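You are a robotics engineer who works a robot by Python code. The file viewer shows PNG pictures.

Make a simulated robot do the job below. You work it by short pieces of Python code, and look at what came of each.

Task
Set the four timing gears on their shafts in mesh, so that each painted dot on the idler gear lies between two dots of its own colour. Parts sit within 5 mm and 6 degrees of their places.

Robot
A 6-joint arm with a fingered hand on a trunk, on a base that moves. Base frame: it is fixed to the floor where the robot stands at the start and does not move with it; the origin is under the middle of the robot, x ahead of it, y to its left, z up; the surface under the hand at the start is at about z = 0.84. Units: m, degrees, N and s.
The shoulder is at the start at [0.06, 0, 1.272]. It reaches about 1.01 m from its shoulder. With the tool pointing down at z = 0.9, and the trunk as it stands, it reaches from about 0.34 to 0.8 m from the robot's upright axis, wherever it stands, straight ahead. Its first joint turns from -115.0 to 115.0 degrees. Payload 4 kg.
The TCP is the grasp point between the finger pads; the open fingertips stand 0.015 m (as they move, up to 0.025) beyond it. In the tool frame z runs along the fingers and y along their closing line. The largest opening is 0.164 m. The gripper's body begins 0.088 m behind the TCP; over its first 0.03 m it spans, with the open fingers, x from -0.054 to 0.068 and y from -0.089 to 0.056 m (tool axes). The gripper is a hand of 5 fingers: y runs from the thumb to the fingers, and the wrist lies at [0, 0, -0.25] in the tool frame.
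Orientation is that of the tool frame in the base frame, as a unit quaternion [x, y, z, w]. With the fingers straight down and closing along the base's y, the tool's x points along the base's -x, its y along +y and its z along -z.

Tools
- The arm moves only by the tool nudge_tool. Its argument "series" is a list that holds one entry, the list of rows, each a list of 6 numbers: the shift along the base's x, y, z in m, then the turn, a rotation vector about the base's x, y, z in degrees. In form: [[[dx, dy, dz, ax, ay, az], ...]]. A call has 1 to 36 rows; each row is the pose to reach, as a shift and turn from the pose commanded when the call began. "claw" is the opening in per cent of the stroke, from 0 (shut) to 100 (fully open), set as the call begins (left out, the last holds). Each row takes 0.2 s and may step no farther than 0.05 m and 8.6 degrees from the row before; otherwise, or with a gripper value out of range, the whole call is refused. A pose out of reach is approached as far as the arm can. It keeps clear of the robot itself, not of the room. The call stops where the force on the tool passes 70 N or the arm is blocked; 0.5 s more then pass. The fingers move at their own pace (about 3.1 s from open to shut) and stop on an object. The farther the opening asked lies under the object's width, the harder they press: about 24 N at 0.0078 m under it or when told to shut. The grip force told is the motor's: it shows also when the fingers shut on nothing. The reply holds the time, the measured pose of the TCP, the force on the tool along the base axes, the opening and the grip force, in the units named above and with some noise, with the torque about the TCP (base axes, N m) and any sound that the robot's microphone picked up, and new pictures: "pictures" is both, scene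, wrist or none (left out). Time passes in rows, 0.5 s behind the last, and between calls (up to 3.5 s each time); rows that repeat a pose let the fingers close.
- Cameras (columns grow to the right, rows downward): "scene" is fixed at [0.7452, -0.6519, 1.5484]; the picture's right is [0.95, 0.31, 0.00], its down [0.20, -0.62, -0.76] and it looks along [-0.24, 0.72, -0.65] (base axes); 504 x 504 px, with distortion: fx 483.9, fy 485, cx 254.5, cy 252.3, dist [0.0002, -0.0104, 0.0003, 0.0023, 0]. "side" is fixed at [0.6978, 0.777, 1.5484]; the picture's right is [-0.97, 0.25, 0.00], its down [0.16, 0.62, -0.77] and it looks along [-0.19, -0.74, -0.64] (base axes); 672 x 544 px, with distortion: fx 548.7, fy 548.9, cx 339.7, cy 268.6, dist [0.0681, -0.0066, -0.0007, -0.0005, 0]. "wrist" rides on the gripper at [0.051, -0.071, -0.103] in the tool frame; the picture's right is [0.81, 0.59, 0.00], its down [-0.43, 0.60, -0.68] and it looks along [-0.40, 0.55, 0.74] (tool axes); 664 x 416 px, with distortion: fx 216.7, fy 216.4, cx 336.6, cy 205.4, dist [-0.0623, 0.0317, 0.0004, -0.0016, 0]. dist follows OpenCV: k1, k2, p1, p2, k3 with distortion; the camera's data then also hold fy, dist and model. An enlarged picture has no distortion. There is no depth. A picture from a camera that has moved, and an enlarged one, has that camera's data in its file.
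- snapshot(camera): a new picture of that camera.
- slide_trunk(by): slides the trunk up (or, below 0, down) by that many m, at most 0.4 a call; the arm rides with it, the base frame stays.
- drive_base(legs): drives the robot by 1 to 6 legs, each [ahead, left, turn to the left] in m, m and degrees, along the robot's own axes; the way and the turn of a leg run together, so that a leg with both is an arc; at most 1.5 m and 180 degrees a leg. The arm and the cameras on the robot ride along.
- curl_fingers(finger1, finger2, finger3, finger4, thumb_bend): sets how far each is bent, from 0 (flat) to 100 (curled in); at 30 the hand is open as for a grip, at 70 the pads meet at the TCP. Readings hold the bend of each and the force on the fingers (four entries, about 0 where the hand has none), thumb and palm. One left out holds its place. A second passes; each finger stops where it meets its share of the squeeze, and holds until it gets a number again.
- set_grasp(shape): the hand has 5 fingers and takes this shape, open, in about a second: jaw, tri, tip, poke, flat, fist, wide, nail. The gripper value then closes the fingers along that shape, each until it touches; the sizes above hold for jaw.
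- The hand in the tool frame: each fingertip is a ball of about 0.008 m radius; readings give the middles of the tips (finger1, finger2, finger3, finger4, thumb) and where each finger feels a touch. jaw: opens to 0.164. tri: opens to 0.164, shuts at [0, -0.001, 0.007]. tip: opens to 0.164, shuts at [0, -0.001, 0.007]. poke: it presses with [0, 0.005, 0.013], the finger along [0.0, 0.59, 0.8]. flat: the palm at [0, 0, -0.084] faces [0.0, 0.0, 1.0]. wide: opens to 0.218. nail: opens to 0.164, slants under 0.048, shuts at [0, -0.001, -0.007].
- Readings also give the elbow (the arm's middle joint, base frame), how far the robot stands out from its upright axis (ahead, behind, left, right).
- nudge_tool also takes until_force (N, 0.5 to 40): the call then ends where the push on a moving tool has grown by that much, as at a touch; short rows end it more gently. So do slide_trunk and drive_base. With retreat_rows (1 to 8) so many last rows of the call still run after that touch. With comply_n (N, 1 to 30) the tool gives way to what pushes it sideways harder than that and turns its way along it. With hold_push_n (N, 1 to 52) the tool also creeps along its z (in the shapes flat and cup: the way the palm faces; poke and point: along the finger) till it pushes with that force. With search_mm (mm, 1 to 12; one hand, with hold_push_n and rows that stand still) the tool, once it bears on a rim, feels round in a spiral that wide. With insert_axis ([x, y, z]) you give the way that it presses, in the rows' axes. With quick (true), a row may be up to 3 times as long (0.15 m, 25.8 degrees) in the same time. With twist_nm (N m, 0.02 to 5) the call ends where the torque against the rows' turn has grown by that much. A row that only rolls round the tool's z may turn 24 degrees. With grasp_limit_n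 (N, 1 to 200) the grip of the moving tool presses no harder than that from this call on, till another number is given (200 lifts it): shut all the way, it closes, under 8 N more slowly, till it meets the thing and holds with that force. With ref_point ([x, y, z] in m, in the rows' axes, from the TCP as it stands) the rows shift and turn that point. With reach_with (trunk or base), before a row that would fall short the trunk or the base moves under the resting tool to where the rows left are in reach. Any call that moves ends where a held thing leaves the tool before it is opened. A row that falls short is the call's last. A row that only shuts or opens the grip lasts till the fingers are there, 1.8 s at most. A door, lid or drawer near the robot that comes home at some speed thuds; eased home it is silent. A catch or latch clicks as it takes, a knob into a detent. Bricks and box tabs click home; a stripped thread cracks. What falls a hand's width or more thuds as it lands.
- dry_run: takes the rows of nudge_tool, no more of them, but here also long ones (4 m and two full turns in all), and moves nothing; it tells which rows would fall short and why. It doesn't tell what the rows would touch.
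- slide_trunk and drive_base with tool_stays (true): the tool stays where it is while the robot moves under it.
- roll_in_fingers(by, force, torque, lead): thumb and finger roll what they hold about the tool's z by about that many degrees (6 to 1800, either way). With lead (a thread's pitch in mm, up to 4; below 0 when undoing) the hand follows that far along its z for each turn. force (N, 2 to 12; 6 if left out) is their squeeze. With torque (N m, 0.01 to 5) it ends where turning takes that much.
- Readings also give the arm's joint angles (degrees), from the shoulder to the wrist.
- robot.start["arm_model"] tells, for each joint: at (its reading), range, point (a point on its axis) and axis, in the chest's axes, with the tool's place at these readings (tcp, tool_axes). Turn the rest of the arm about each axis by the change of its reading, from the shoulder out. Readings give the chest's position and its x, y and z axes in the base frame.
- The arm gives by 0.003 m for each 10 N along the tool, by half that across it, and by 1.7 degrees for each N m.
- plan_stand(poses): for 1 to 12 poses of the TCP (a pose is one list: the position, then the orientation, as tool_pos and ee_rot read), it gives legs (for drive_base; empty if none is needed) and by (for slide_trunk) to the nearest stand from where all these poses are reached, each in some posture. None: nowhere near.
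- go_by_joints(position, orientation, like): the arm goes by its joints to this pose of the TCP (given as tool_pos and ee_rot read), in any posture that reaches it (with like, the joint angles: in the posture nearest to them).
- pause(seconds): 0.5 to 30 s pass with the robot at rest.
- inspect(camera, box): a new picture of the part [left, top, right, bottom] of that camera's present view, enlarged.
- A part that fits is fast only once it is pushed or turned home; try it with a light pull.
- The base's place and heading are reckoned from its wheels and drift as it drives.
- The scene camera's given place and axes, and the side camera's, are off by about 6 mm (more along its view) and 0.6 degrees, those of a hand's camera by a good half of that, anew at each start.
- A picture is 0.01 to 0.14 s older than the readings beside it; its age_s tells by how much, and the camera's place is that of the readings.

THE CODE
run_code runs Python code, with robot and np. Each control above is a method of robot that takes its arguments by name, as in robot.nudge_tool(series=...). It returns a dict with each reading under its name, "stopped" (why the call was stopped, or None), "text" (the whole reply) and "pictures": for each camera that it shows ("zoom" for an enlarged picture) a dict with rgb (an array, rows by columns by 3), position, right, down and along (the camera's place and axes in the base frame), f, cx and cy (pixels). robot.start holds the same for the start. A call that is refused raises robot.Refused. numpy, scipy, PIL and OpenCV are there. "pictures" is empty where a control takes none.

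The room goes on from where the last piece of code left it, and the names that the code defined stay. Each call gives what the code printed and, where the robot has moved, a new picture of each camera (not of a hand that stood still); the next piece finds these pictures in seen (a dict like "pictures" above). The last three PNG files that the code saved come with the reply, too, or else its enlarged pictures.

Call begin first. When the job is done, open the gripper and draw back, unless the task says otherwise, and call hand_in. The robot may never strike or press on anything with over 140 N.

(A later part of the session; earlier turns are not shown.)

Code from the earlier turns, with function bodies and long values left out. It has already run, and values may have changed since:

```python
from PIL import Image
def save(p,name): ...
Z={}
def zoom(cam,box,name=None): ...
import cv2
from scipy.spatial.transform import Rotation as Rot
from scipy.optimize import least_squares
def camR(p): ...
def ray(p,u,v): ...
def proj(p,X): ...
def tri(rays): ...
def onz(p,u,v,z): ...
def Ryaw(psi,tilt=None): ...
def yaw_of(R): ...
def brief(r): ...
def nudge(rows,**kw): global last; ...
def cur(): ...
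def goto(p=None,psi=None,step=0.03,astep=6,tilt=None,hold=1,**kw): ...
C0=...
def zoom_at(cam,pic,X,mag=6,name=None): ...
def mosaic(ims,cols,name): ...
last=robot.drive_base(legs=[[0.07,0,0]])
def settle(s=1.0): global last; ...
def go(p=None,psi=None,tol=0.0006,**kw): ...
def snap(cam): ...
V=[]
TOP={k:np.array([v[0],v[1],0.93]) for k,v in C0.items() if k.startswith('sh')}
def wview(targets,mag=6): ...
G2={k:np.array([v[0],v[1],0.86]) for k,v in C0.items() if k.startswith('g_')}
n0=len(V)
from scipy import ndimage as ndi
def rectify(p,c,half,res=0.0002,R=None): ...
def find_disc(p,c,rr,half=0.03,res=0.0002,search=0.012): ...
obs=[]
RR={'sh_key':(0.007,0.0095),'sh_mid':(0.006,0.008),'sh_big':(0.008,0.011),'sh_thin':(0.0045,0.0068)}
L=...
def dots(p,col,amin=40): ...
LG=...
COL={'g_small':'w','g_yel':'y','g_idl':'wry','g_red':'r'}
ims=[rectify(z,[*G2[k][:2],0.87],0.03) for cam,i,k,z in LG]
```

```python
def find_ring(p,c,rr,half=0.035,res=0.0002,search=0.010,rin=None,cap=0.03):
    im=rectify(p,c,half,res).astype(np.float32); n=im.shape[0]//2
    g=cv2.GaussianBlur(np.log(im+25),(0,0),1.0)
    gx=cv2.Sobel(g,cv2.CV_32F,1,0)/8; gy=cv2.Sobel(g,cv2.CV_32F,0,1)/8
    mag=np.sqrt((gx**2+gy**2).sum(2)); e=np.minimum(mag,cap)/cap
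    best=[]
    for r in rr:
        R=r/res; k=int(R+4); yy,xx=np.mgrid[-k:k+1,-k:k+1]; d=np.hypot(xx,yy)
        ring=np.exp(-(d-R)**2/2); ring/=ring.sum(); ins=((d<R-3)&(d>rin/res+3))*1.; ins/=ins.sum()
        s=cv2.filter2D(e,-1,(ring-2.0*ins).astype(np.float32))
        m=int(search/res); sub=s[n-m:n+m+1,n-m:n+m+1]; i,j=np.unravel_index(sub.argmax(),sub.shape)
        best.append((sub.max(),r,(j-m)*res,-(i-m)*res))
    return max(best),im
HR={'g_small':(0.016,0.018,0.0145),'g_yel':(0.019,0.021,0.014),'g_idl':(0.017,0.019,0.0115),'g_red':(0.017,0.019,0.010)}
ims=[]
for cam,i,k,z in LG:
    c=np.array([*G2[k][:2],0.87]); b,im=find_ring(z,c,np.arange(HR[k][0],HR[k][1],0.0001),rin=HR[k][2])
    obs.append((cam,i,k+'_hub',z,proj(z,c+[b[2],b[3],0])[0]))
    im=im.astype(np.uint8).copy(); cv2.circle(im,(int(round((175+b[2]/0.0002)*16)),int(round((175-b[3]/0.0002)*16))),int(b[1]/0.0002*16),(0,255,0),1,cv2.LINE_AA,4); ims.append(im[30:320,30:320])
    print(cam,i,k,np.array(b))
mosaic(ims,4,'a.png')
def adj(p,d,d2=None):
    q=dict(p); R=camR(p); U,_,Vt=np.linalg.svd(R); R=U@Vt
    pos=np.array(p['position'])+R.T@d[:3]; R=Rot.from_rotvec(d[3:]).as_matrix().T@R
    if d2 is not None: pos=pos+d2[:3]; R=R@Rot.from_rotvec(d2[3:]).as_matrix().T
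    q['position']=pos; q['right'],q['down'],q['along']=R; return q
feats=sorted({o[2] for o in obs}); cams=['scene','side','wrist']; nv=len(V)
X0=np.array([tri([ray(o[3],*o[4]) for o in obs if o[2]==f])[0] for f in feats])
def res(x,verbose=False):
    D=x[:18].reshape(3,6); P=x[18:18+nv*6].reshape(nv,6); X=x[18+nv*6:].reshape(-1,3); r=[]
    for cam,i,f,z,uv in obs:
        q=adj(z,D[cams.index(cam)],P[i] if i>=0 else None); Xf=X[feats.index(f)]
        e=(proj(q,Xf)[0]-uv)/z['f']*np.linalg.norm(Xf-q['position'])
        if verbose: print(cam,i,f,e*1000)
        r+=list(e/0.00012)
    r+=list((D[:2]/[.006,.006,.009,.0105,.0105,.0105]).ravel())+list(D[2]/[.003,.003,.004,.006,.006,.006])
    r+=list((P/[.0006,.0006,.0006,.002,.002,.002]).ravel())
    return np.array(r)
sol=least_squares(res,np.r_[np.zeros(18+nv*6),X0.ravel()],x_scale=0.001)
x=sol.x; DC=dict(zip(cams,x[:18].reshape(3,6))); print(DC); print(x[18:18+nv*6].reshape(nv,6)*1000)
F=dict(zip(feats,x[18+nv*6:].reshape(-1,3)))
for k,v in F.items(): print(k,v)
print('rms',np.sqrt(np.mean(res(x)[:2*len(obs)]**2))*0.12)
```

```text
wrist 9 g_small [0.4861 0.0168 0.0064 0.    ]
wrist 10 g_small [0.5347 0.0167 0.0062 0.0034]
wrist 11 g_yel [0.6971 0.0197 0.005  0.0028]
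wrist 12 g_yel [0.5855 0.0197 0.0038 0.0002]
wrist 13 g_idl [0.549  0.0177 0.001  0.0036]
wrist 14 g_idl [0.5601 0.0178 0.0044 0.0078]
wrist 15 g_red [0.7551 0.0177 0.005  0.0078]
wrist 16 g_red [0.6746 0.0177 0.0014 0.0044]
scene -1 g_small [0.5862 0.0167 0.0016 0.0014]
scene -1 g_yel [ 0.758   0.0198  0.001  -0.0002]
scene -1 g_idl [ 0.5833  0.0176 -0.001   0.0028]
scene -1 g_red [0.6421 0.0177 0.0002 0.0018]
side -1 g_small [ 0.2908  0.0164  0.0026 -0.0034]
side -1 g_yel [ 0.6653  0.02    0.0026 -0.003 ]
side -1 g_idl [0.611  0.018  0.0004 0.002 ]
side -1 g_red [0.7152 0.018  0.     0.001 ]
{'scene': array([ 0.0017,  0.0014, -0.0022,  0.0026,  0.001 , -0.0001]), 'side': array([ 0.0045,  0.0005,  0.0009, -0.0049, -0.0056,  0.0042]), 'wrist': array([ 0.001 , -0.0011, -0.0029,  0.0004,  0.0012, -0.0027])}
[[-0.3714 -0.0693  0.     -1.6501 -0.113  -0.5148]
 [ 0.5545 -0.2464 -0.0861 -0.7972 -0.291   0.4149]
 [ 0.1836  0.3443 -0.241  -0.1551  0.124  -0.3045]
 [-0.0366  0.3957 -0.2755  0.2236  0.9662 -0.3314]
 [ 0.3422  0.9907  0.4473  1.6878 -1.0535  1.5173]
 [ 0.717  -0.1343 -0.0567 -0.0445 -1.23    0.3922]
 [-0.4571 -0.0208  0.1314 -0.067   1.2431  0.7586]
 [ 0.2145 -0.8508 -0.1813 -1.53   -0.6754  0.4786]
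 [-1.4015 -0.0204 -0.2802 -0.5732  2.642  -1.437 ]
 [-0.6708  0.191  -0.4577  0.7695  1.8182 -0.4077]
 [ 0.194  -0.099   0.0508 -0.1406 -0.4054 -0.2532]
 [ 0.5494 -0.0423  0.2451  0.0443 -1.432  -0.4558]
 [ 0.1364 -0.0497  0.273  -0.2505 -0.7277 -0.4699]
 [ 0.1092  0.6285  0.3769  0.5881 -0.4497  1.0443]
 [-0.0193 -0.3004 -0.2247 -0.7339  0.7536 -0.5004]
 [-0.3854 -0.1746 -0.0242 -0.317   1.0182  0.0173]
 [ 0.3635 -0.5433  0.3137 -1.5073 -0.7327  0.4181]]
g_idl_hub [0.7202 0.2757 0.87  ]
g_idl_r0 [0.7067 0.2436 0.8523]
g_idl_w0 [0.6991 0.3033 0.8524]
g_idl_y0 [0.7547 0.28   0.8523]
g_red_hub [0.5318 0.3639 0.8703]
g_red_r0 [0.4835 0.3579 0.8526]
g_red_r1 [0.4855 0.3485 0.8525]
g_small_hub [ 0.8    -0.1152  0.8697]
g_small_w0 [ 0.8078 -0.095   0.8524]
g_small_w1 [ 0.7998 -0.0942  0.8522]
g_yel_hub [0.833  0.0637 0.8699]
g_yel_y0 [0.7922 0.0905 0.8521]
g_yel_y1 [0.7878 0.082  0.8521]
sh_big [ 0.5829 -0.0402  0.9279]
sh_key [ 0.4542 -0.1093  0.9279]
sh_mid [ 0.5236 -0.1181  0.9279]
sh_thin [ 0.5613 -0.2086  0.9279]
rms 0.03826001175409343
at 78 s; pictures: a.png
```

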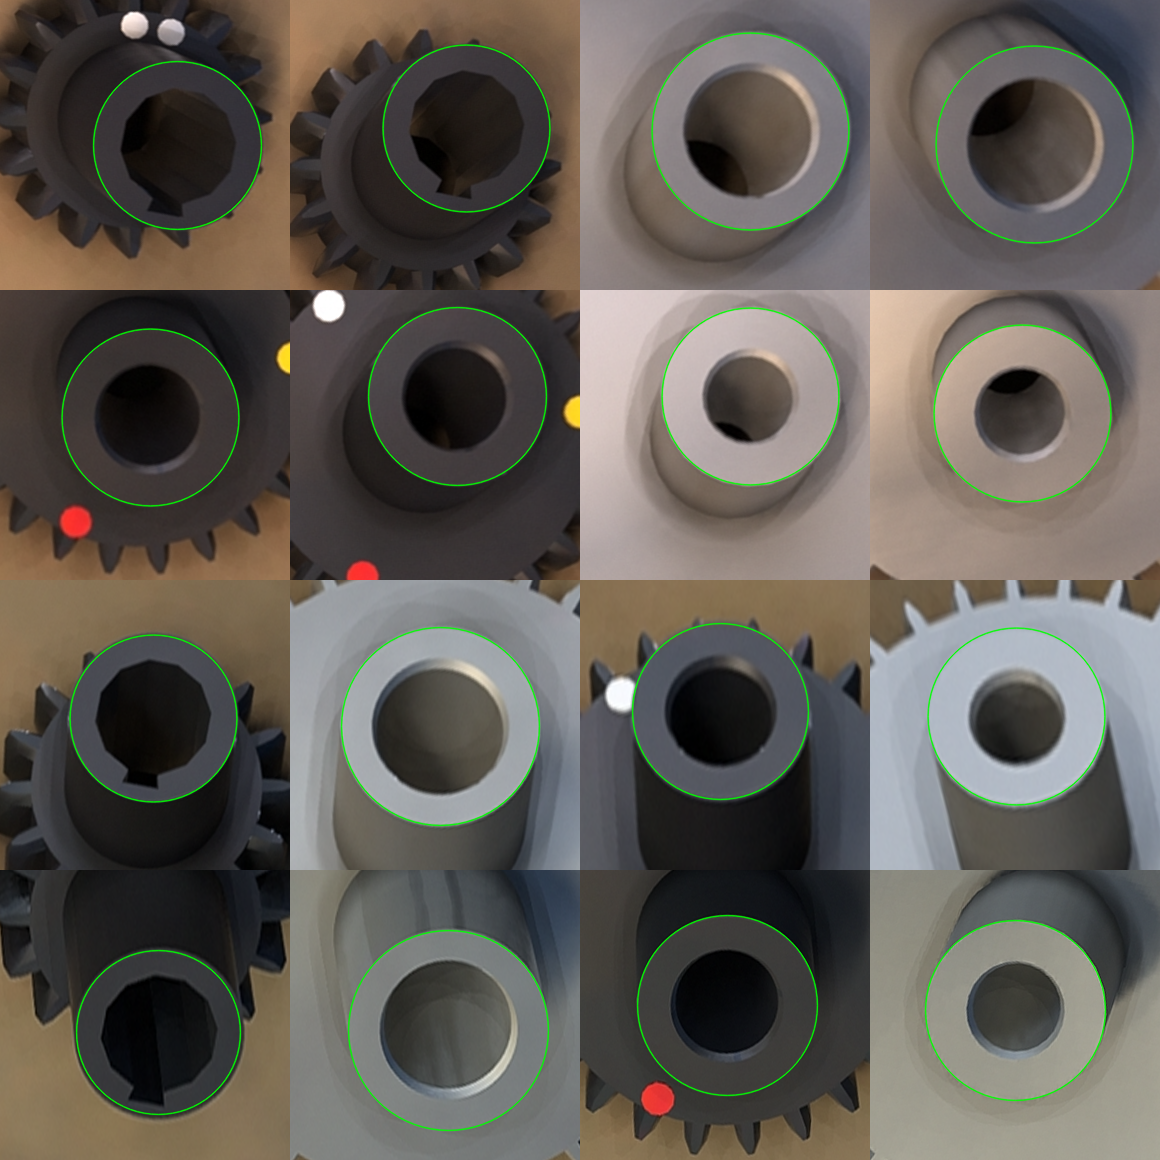

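```python
PV=x[18:18+nv*6].reshape(nv,6)
def cal(z,cam=None,i=-1): return adj(z,DC[cam or z['cam']],PV[i] if i>=0 else None)
def circ(c,r,n=90):
    a=np.linspace(0,2*np.pi,n); return np.array(c)+np.c_[r*np.cos(a),r*np.sin(a),0*a]
def draw(im,p,P,col=(0,255,0),s=1):
    uv=(proj(p,P)+0.5)*s-0.5; cv2.polylines(im,[np.round(uv*16).astype(np.int32)],False,col,1,cv2.LINE_AA,4)
# key top by colour
kr=[]
ims=[]
for i in (0,1,8):
    z=cal(V[i]['z']['sh_key'],'wrist',i)
    ims.append(rectify(z,F['sh_key']-[0,0,0.006],0.02,0.0001))
for k,i in (('g_small',9),('g_small',10)):
    ims.append(rectify(cal(V[i]['z'][k],'wrist',i),F['g_small_hub'],0.02,0.0001))
ims.append(rectify(cal(Z['scene_g_small']),F['g_small_hub'],0.02,0.0001))
for n,im in enumerate(ims):
    if n>=3: ims[n]=im=np.clip(im.astype(float)*2.5,0,255).astype(np.uint8)
    a=np.radians(172.8 if n<3 else -100.5); cv2.line(im,(200,200),(int(200+200*np.cos(a)),int(200-200*np.sin(a))),(0,255,0),1,cv2.LINE_AA)
mosaic(ims,3,'a.png')
# washer height
for k in TOP:
    sc_=[]
    for zz in np.arange(0.888,0.900,0.0004):
        best=0
        for r in np.arange(0.014,0.021,0.0002):
            s=0
            for i,d in enumerate(V):
                if k in d['z']:
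                    z=d['z'][k]
                    if 'gm' not in z:
                        g=cv2.GaussianBlur(z['rgb'][...,1].astype(np.float32),(0,0),1); z['gm']=np.hypot(cv2.Sobel(g,cv2.CV_32F,1,0),cv2.Sobel(g,cv2.CV_32F,0,1))
                    uv=proj(cal(z,'wrist',i),circ([*F[k][:2],zz],r)); s+=ndi.map_coordinates(z['gm'],uv[:,::-1].T,order=1).mean()
            sc_.append((s,zz,r))
    print(k,max(sc_))
```

```text
sh_key (np.float32(789.0385), np.float64(0.8951999999999992), np.float64(0.01680000000000001))
sh_mid (np.float32(1671.4218), np.float64(0.8951999999999992), np.float64(0.01780000000000001))
sh_big (np.float32(734.50305), np.float64(0.8951999999999992), np.float64(0.019800000000000016))
sh_thin (np.float32(699.23505), np.float64(0.8951999999999992), np.float64(0.01780000000000001))
at 78 s; pictures: a.png
```

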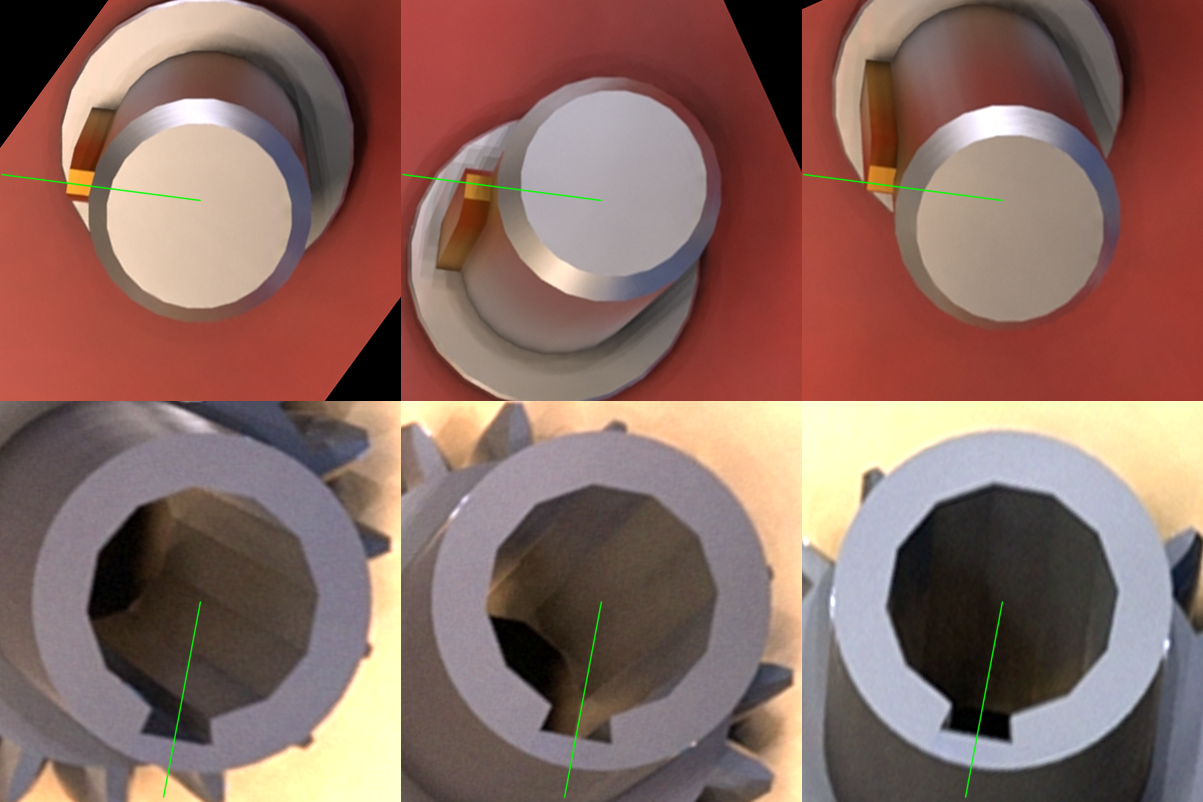

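```python
goto([0.60,0.2,1.0],-60)
for c in (45,35,28,22,18):
    nudge([[0]*6]*6,claw=c); print(c,last['width'],last['bend'],np.array(last['fingertips']).tolist())
s=snap('side'); save(zoom_at('side',s,cur()[0]+[0,0,0.04],3),'a.png')
```

```text
45 0.0729 [52.0, 52.0, 52.0, 52.0, 52.0] [[0.0426, -0.0145, 0.0068], [0.0257, 0.0358, 0.006], [-0.0263, 0.0363, 0.006], [-0.043, -0.0144, 0.0066], [0.0002, -0.0452, 0.0068]]
35 0.057 [56.0, 56.0, 56.0, 56.0, 56.0] [[0.0356, -0.0105, 0.0066], [0.0207, 0.0293, 0.0062], [-0.0213, 0.0293, 0.0063], [-0.0358, -0.0116, 0.0078], [0.0007, -0.0371, 0.0074]]
28 0.045 [59.0, 59.0, 59.0, 59.0, 59.0] [[0.0295, -0.0103, 0.0069], [0.0173, 0.0245, 0.0069], [-0.0184, 0.0247, 0.0062], [-0.0292, -0.0106, 0.0066], [-0.001, -0.0306, 0.0072]]
22 0.0354 [61.0, 62.0, 61.0, 61.0, 62.0] [[0.0243, -0.0081, 0.0072], [0.0145, 0.021, 0.0059], [-0.015, 0.0208, 0.0073], [-0.0243, -0.0075, 0.0072], [0.0, -0.0265, 0.0069]]
18 0.0287 [63.0, 63.0, 63.0, 63.0, 63.0] [[0.0215, -0.0071, 0.0063], [0.0129, 0.0182, 0.0058], [-0.0127, 0.0183, 0.0068], [-0.0207, -0.0073, 0.0071], [-0.0001, -0.0226, 0.0058]]
at 91 s; pictures: scene, wrist, side, a.png
```

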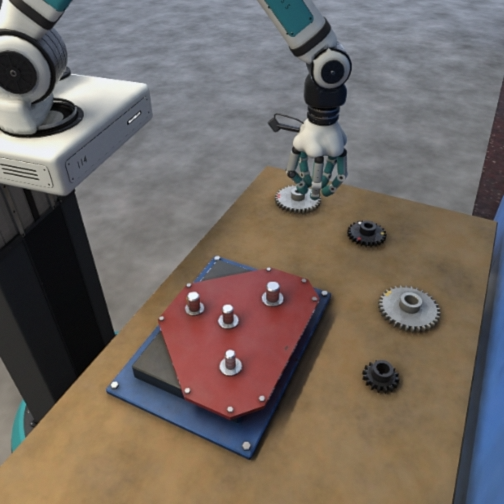

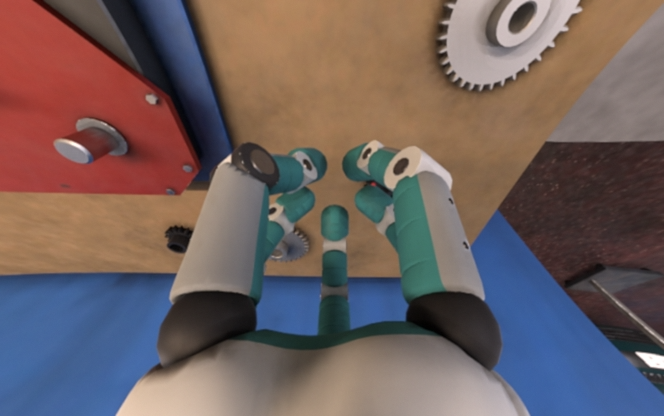

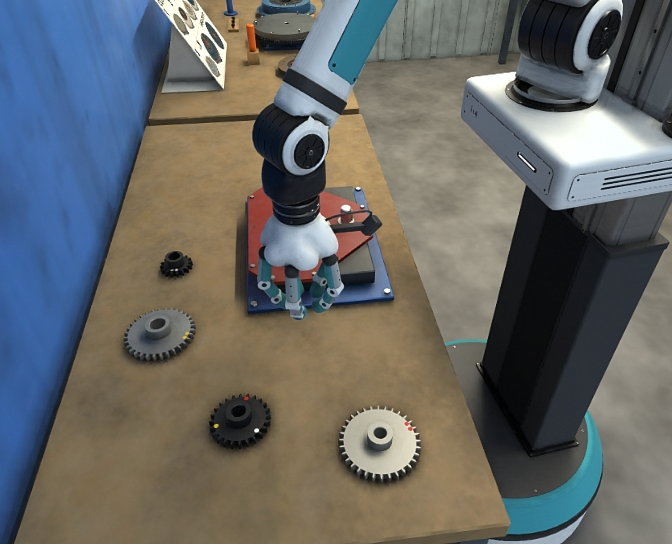

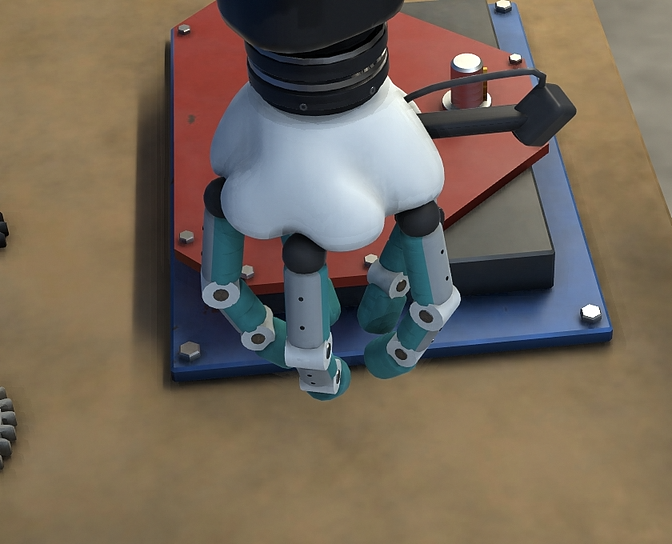

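```python
nudge([[0]*6]*2,claw=38)
goto([0.79,-0.10,0.98],-10)
c=F['g_small_hub']
go([c[0],c[1],0.905],-10); print(brief(last))
def wcal(X,mag=4):
    w=snap('wrist'); return cal(zoom_at('wrist',w,X,mag))
def hubfit(z,k,c,show=None):
    b,im=find_ring(z,c,np.arange(HRAD[k]-0.0003,HRAD[k]+0.00031,0.0001),rin=HR[k][2],search=0.006)
    if show:
        im=np.clip(im*(2 if k in('g_small','g_idl') else 1),0,255).astype(np.uint8).copy(); cv2.circle(im,(int(round((175+b[2]/0.0002)*16)),int(round((175-b[3]/0.0002)*16))),int(b[1]/0.0002*16),(0,255,0),1,cv2.LINE_AA,4); Image.fromarray(cv2.resize(im,None,fx=2,fy=2)).save(show)
    return np.array(c)+[b[2],b[3],0],b
HRAD={'g_small':0.0168,'g_yel':0.0198,'g_idl':0.0178,'g_red':0.0178}
z=wcal(c); save(z,'a.png'); h,b=hubfit(z,'g_small',c,'b.png'); print(h,b,'hub - tcp',h-cur()[0])
```

```text
t=100.2 pos=[ 0.7991 -0.1161  0.9059] yaw=-10.2 zax=[-0.0007 -0.008 ] F=[-0.2, 0.05, 0.49] T=[0.0, -0.01, 0.03] w=0.062 ff=0.1 stop=None
[ 0.7996 -0.115   0.8697] (np.float32(0.520866), np.float64(0.016899999999999995), np.float64(-0.0004), np.float64(0.0002)) hub - tcp [ 0.0005  0.0011 -0.0362]
at 100 s; pictures: scene, wrist, side, a.png, b.png
```

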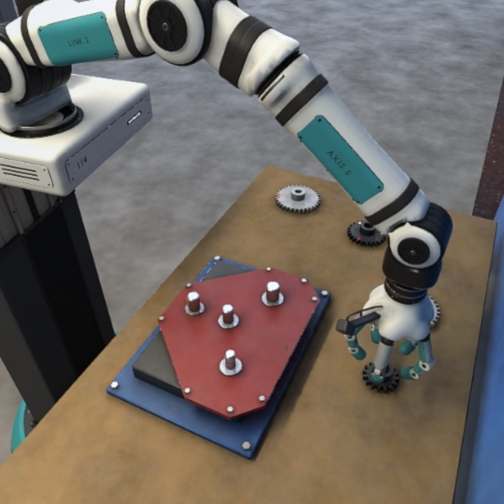

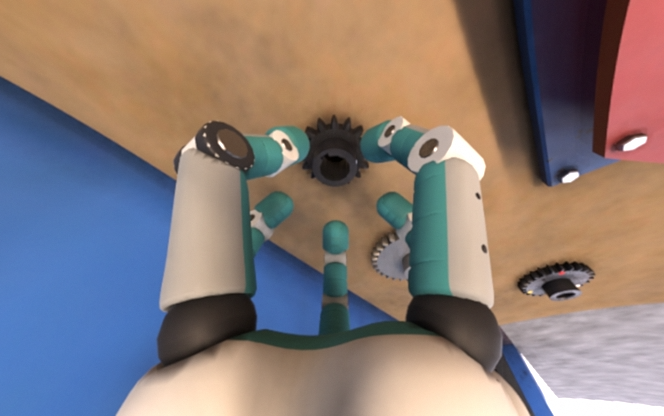

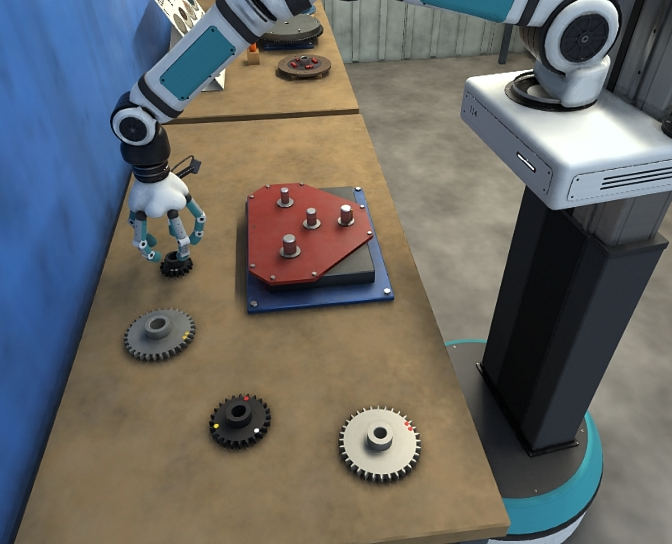

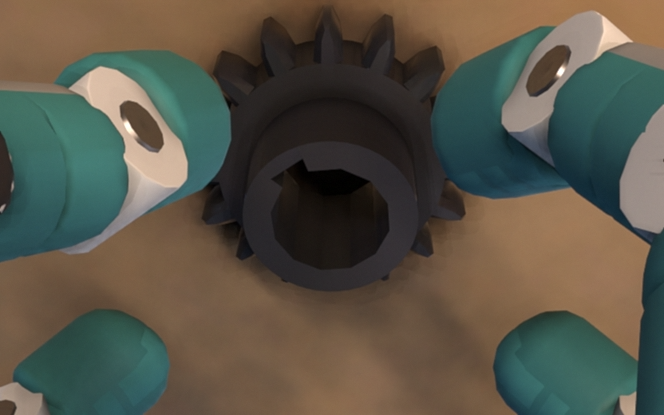

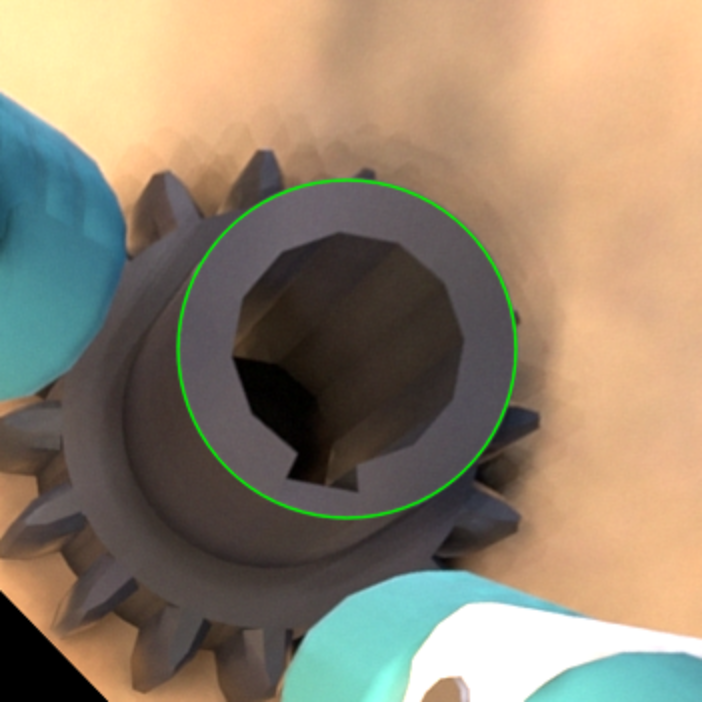

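```python
p,_=cur(); d=np.array([0.7998,-0.1151,0.870])-p
nudge([list(d*i/6)+[0,0,0] for i in range(1,7)],until_force=5); settle(0.6); print(brief(last), last['finger forces'])
z=wcal(c); save(z,'a.png'); h,b=hubfit(z,'g_small',c); print(h,b,'hub - tcp',h-cur()[0])
s=snap('side'); save(zoom_at('side',s,c,6),'b.png');s=snap('scene'); save(zoom_at('scene',s,c,6),'c.png')
```

```text
t=102.9 pos=[ 0.7988 -0.1157  0.8722] yaw=-10.2 zax=[-0.0007 -0.008 ] F=[-0.03, -0.05, 0.04] T=[0.01, -0.01, -0.01] w=0.062 ff=0.1 stop=None [0.0, 0.0, 0.1, 0.1, 0.1, 0.0]
[ 0.7998 -0.1144  0.8697] (np.float32(0.579503), np.float64(0.016999999999999994), np.float64(-0.0002), np.float64(0.0008)) hub - tcp [ 0.001   0.0013 -0.0025]
at 103 s; pictures: scene, wrist, side, a.png, b.png, c.png
```

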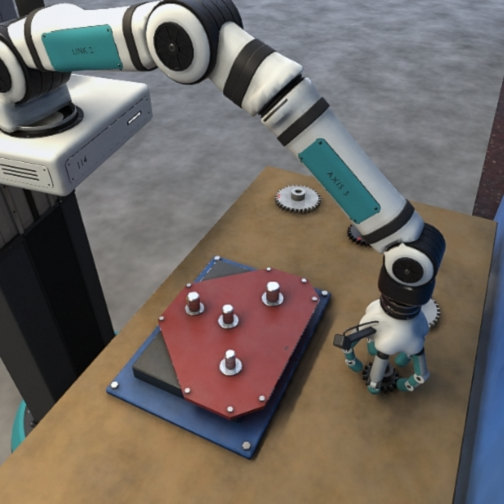

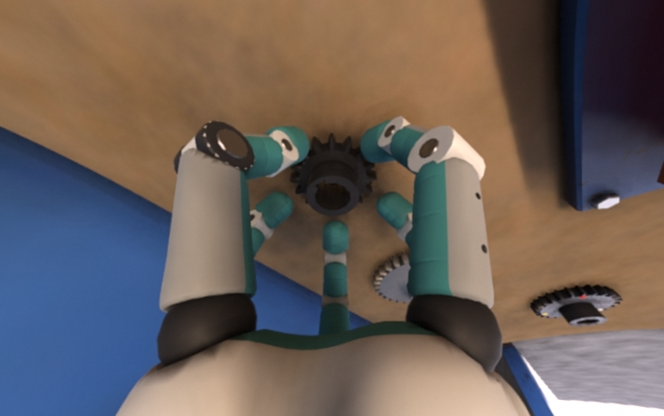

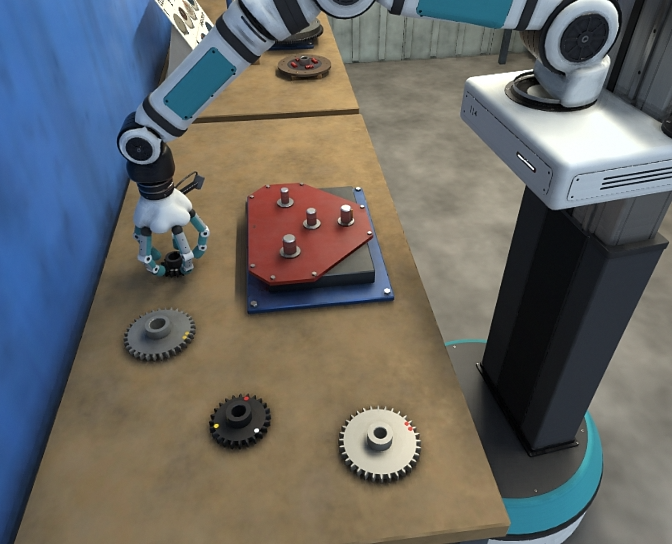

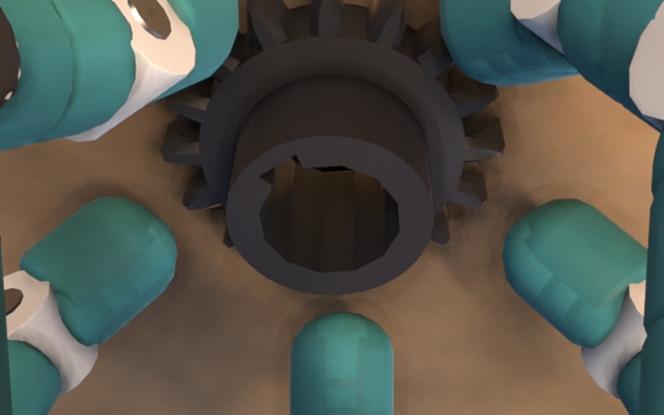

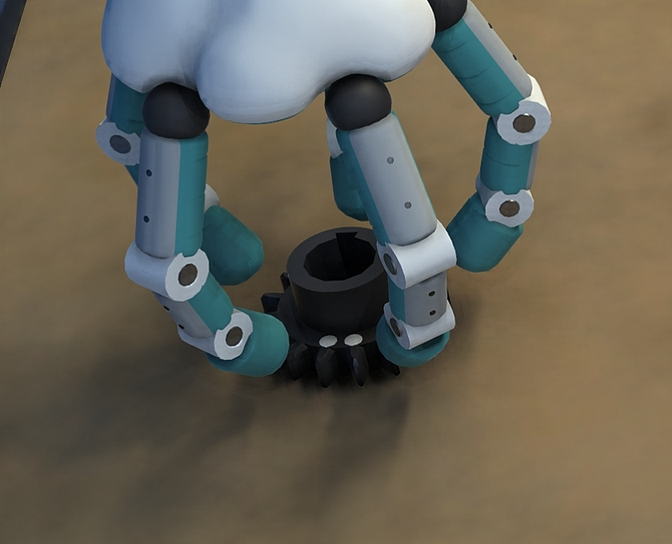

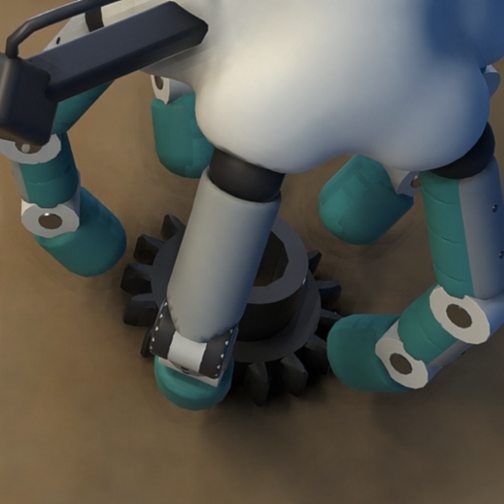

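```python
nudge([[0.001,0.001,-0.002,0,0,0]]*2); settle(0.5); print(brief(last))
z=wcal(c); h,b=hubfit(z,'g_small',c); print(h,b,'hub - tcp',h-cur()[0])
nudge([[0]*6]*6,claw=0,grasp_limit_n=20); settle(0.6); print(last['text'])
z=wcal(c); save(z,'a.png'); h,b=hubfit(z,'g_small',c,'b.png'); print(h,b,'hub - tcp',h-cur()[0])
```

```text
t=104.2 pos=[ 0.7987 -0.1131  0.8695] yaw=-10.2 zax=[-0.0007 -0.008 ] F=[0.24, 0.35, -0.17] T=[0.03, 0.0, 0.01] w=0.062 ff=0.0 stop=None
[ 0.8008 -0.1156  0.8697] (np.float32(0.5871976), np.float64(0.016799999999999995), np.float64(0.0008), np.float64(-0.0004)) hub - tcp [ 0.0021 -0.0025  0.0002]
clock: 107.5
tool_pos: [0.7987, -0.1131, 0.8689]
ee_rot: [0.089, 0.996, -0.004, 0.0]
wrist_force: [0.3, 0.8, 0.5]
mean force: [-0.13, 0.24, -0.39]
torque: [0.01, -0.01, -0.01]
width: 0.0302
finger_force: 20.1
shape: jaw
bend: [63.0, 64.0, 64.0, 63.0, 62.0]
finger forces: [19.1, 15.5, 18.9, 18.7, 17.3, 0.0]
fingertips: [[0.0216, -0.0061, 0.0072], [0.0123, 0.0153, 0.0055], [-0.0127, 0.0167, 0.0073], [-0.0224, -0.0064, 0.0065], [0.0, -0.0226, 0.0066]]
touch: [[0.0157, -0.0058, 0.0067], [0.0086, 0.0113, 0.0064], [-0.0094, 0.0135, 0.0074], [-0.0164, -0.0056, 0.0071], [0.0004, -0.019, 0.0058]]
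joint angles: [9.6, 70.3, 0.0, 60.7, -0.4, 48.8, -89.2]
elbow: [0.4709, -0.0594, 1.3518]
trunk travel left (down, up): [-0.8, 0.19]
robot x, y, heading: [0.0712, 0.0022, -0.3]
stands out: [0.79, 0.328, 0.308, 0.308]
chest position: [0.0728, 0.0005, 1.2733]
chest axes: [[1.0, 0.0006, -0.0013], [-0.0006, 1.0, -0.0002], [0.0013, 0.0002, 1.0]]
[ 0.7998 -0.1148  0.8697] (np.float32(0.45261303), np.float64(0.016799999999999995), np.float64(-0.0002), np.float64(0.0004)) hub - tcp [ 0.0011 -0.0017  0.0008]
at 108 s; pictures: scene, wrist, side, a.png, b.png
```

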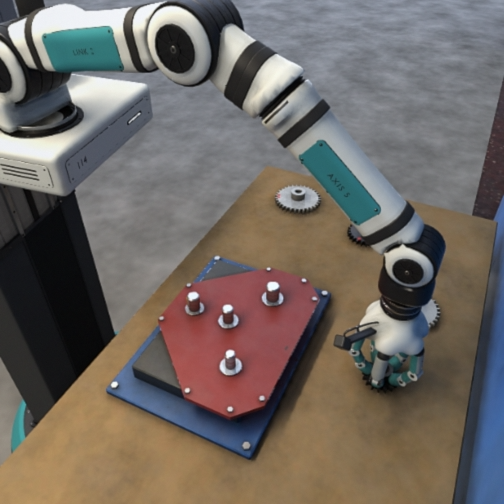

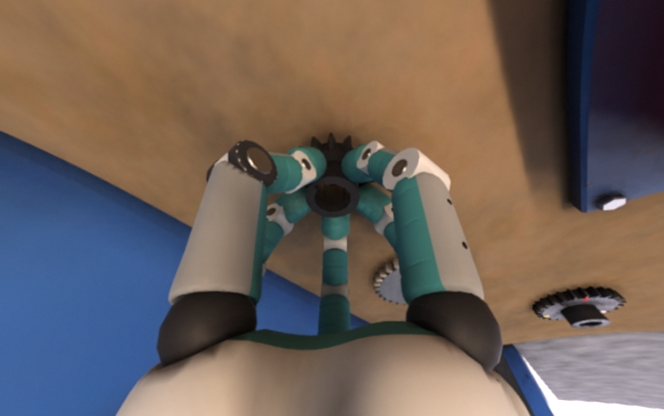

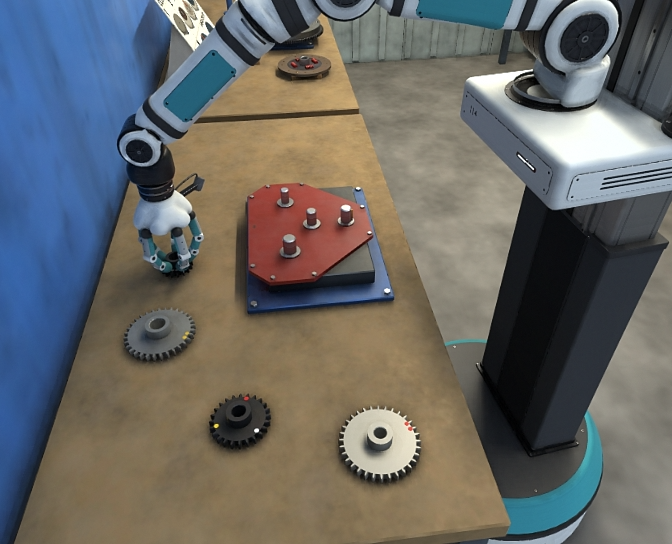

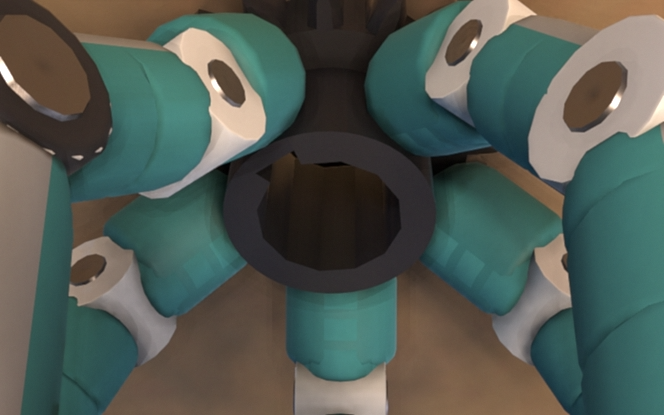

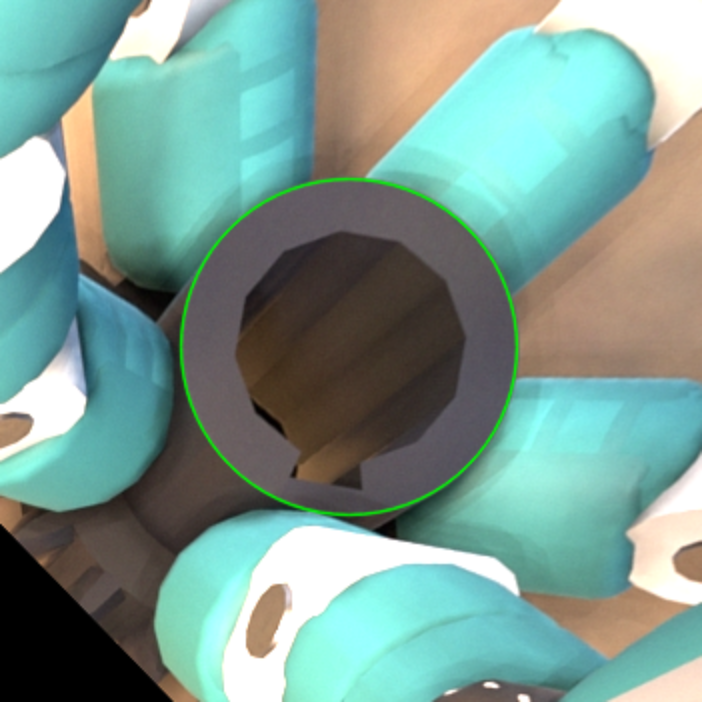

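```python
def inhand_record(z,h,ang):
    R=camR(z); Rg=Rot.from_euler('z',ang,degrees=True).as_matrix()
    return {'h':R@(h-z['position']),'R':R@Rg,'z':z}
def inhand_world(ih,zc):
    R=camR(zc); return zc['position']+R.T@ih['h'], R.T@ih['R']
IH=inhand_record(z,h,79.5)
nudge([[0,0,0.005*i,0,0,0] for i in range(1,7)]+[[0,0,0.03+0.02*i,0,0,0] for i in range(1,6)]); settle(0.6); print(brief(last),last['finger forces'])
def inhand_check(k,ih,name='b.png',mag=4):
    w=snap('wrist'); hw,Rw=inhand_world(ih,cal(w,'wrist')); z=cal(zoom_at('wrist',w,hw,mag))
    im1=rectify(z,hw,0.035 if mag>=4 else 0.06,0.0001 if mag>=4 else 0.0002,Rw); h0,Rr=inhand_world(ih,ih['z']); im0=rectify(ih['z'],h0,0.035 if mag>=4 else 0.06,0.0001 if mag>=4 else 0.0002,Rr)
    g=2.2 if k in('g_small','g_idl') else 1
    mix=np.stack([im0[...,1],im1[...,1],im1[...,1]],2)
    mosaic([np.clip(i*float(g),0,255) for i in(im1,mix)],2,name)
    return z,hw,Rw
z,hw,Rw=inhand_check('g_small',IH); print(hw,Rw)
```

```text
t=110.8 pos=[ 0.7981 -0.1131  0.9983] yaw=-10.2 zax=[-0.0007 -0.008 ] F=[-0.09, 0.17, -2.55] T=[-0.02, -0.02, 0.04] w=0.0299 ff=20.6 stop=None [20.4, 15.0, 19.6, 19.5, 17.2, 0.1]
[ 0.7982 -0.1145  0.999 ] [[ 0.1809 -0.9835 -0.0006]
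 [ 0.9835  0.1809 -0.0007]
 [ 0.0008 -0.0005  1.    ]]
at 111 s; pictures: scene, wrist, side, b.png
```

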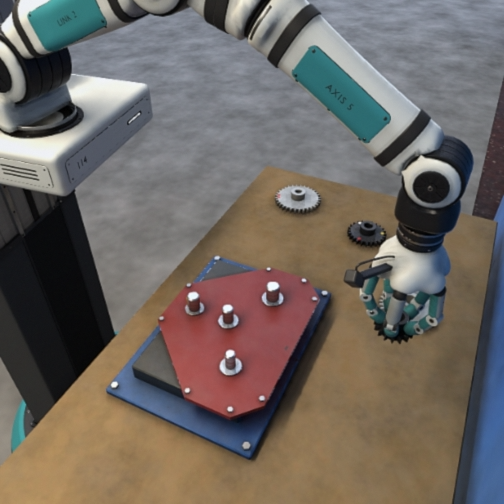

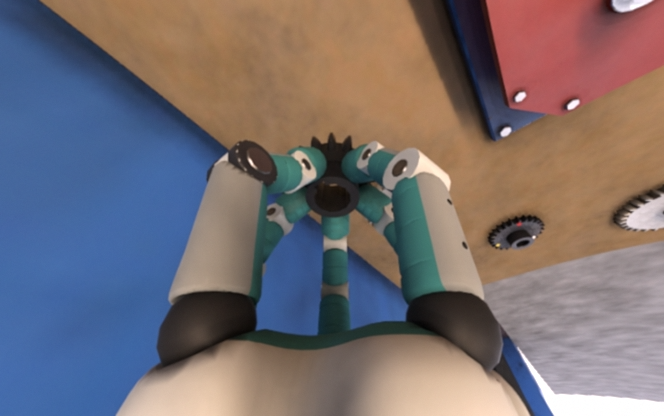

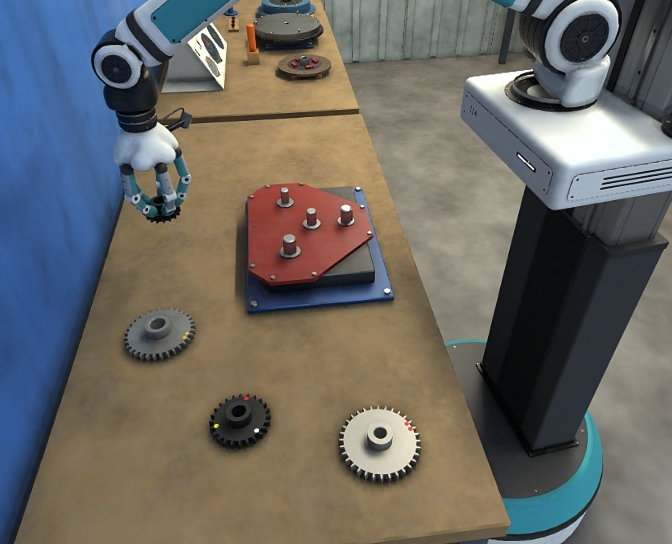

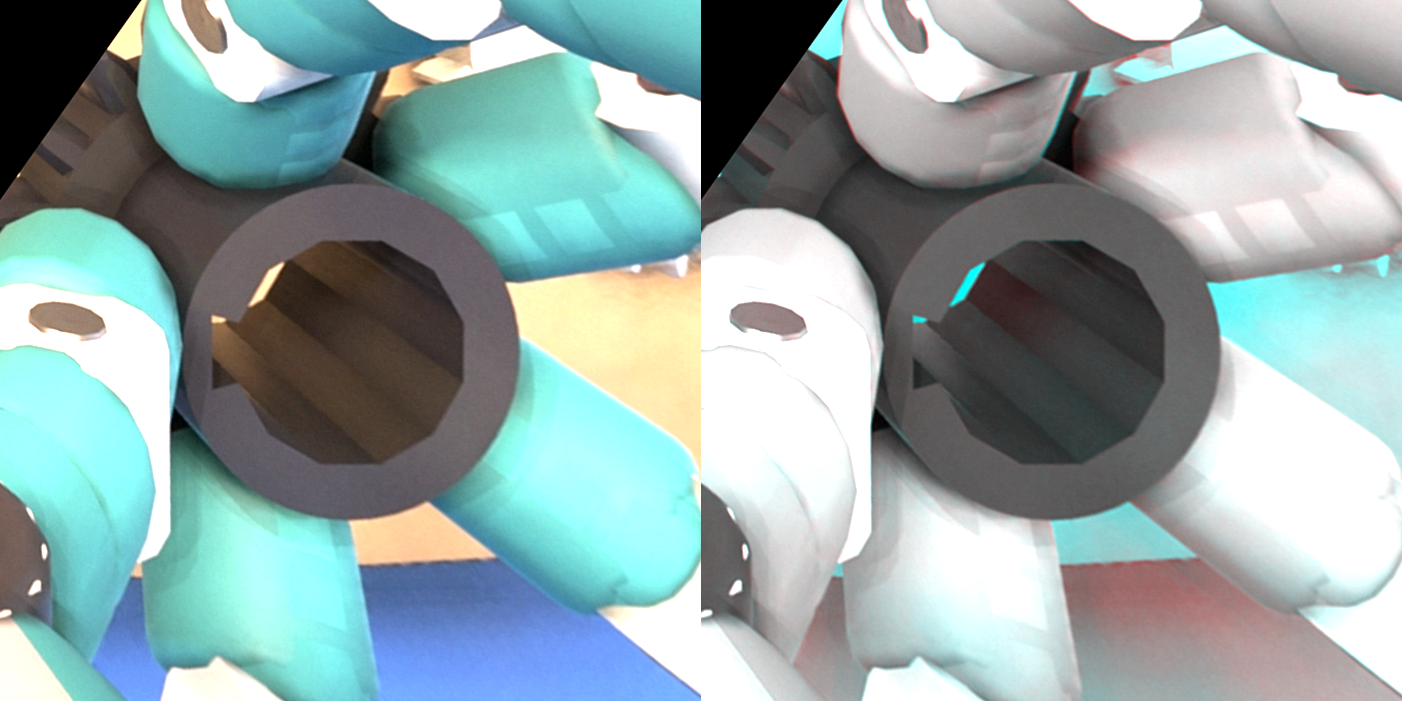

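```python
NT={'g_small':16,'g_idl':24,'g_yel':32,'g_red':32}
SH={'g_small':'sh_key','g_idl':'sh_mid','g_yel':'sh_big','g_red':'sh_thin'}
def ang(v): return np.degrees(np.arctan2(v[1],v[0]))
ANG={k:ang(F['sh_mid']-F[SH[k]]) for k in('g_small','g_yel','g_red')}; ANG['g_idl']=ANG['g_small']+180
print(ANG)
def gear_now(ih):
    w=cal(snap('wrist'),'wrist'); return inhand_world(ih,w)
def servo(ih,tgt,a,bias=np.zeros(3),steps=None,**kw):
    hw,Rw=gear_now(ih); hw=hw+bias; p,_=cur()
    dR=Rot.from_euler('z',a,degrees=True)*Rot.from_matrix(Rw).inv(); rv=dR.as_rotvec(degrees=True)
    d=np.array(tgt)-hw; dt=d+(hw-p)-dR.apply(hw-p)
    n=steps or int(max(1,np.ceil(np.linalg.norm(dt)/0.015),np.ceil(np.linalg.norm(rv)/4)))
    nudge([list(dt*i/n)+list(rv*i/n) for i in range(1,n+1)],**kw); settle(0.6)
    hw,Rw=gear_now(ih); print('gear err mm',(hw+bias-tgt)*1000,'yaw err',(ang(Rw[:,0])-a+180)%360-180,'tilt deg',np.degrees(Rw[:2,2]))
    return hw,Rw
goto([0.4542,-0.1093,0.995],-96.9,step=0.02,astep=4); settle(0.6); print(brief(last))
tgt=np.array([*F['sh_key'][:2],0.968])
hw,Rw=servo(IH,tgt,ANG['g_small'])
def overlay(k,hw,Rw,name='a.png',cams_=('side','scene'),mag=6):
    ims=[];N=NT[k]; rt=0.0035*(N/2+1); out={}
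    for cam in cams_:
        s=snap(cam); z=cal(zoom_at(cam,s,hw-[0,0,0.03],mag)); out[cam]=z
        im=cv2.resize(np.clip(z['rgb']*(1.6 if k in('g_small','g_idl') else 1.0),0,255).astype(np.uint8),None,fx=2,fy=2,interpolation=cv2.INTER_CUBIC)
        T=lambda P:hw+np.array(P)@Rw.T
        draw(im,z,T(circ([0,0,0],HRAD[k])),s=2); draw(im,z,T(circ([0,0,-0.018],0.0035*(N/2-1.25))),s=2)
        for j in range(N):
            a=2*np.pi*(j+(0 if k=='g_idl' else 0.5))/N
            draw(im,z,T([[rt*np.cos(a),rt*np.sin(a),-0.019],[rt*np.cos(a),rt*np.sin(a),-0.029]]),(255,255,0),s=2)
        draw(im,z,circ(F[SH[k]],0.008),(0,255,255),s=2)
        H,W=im.shape[:2]; ims.append(im[H//2-400:H//2+400,W//2-450:W//2+450])
    mosaic(ims,2,name); return out
o=overlay('g_small',hw,Rw); inhand_check('g_small',IH); print(brief(last))
```

```text
{'g_small': np.float64(-7.262210421327641), 'g_yel': np.float64(-127.30334108307288), 'g_red': np.float64(112.64826131107705), 'g_idl': np.float64(172.73778957867236)}
t=117.2 pos=[ 0.4547 -0.1087  0.9969] yaw=-96.8 zax=[ 0.0042 -0.0017] F=[0.31, -0.12, -1.81] T=[0.0, 0.05, 0.02] w=0.0297 ff=20.0 stop=None
gear err mm [ 0.1648 -0.8918 -0.3899] yaw err -0.3186217129737088 tilt deg [-0.1746  0.2292]
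t=118.9 pos=[ 0.4568 -0.1092  0.9643] yaw=-97.2 zax=[-0.0045 -0.004 ] F=[-0.22, -0.19, -2.13] T=[0.01, 0.05, 0.01] w=0.0296 ff=19.6 stop=None
at 119 s; pictures: scene, wrist, side, a.png, b.png
```

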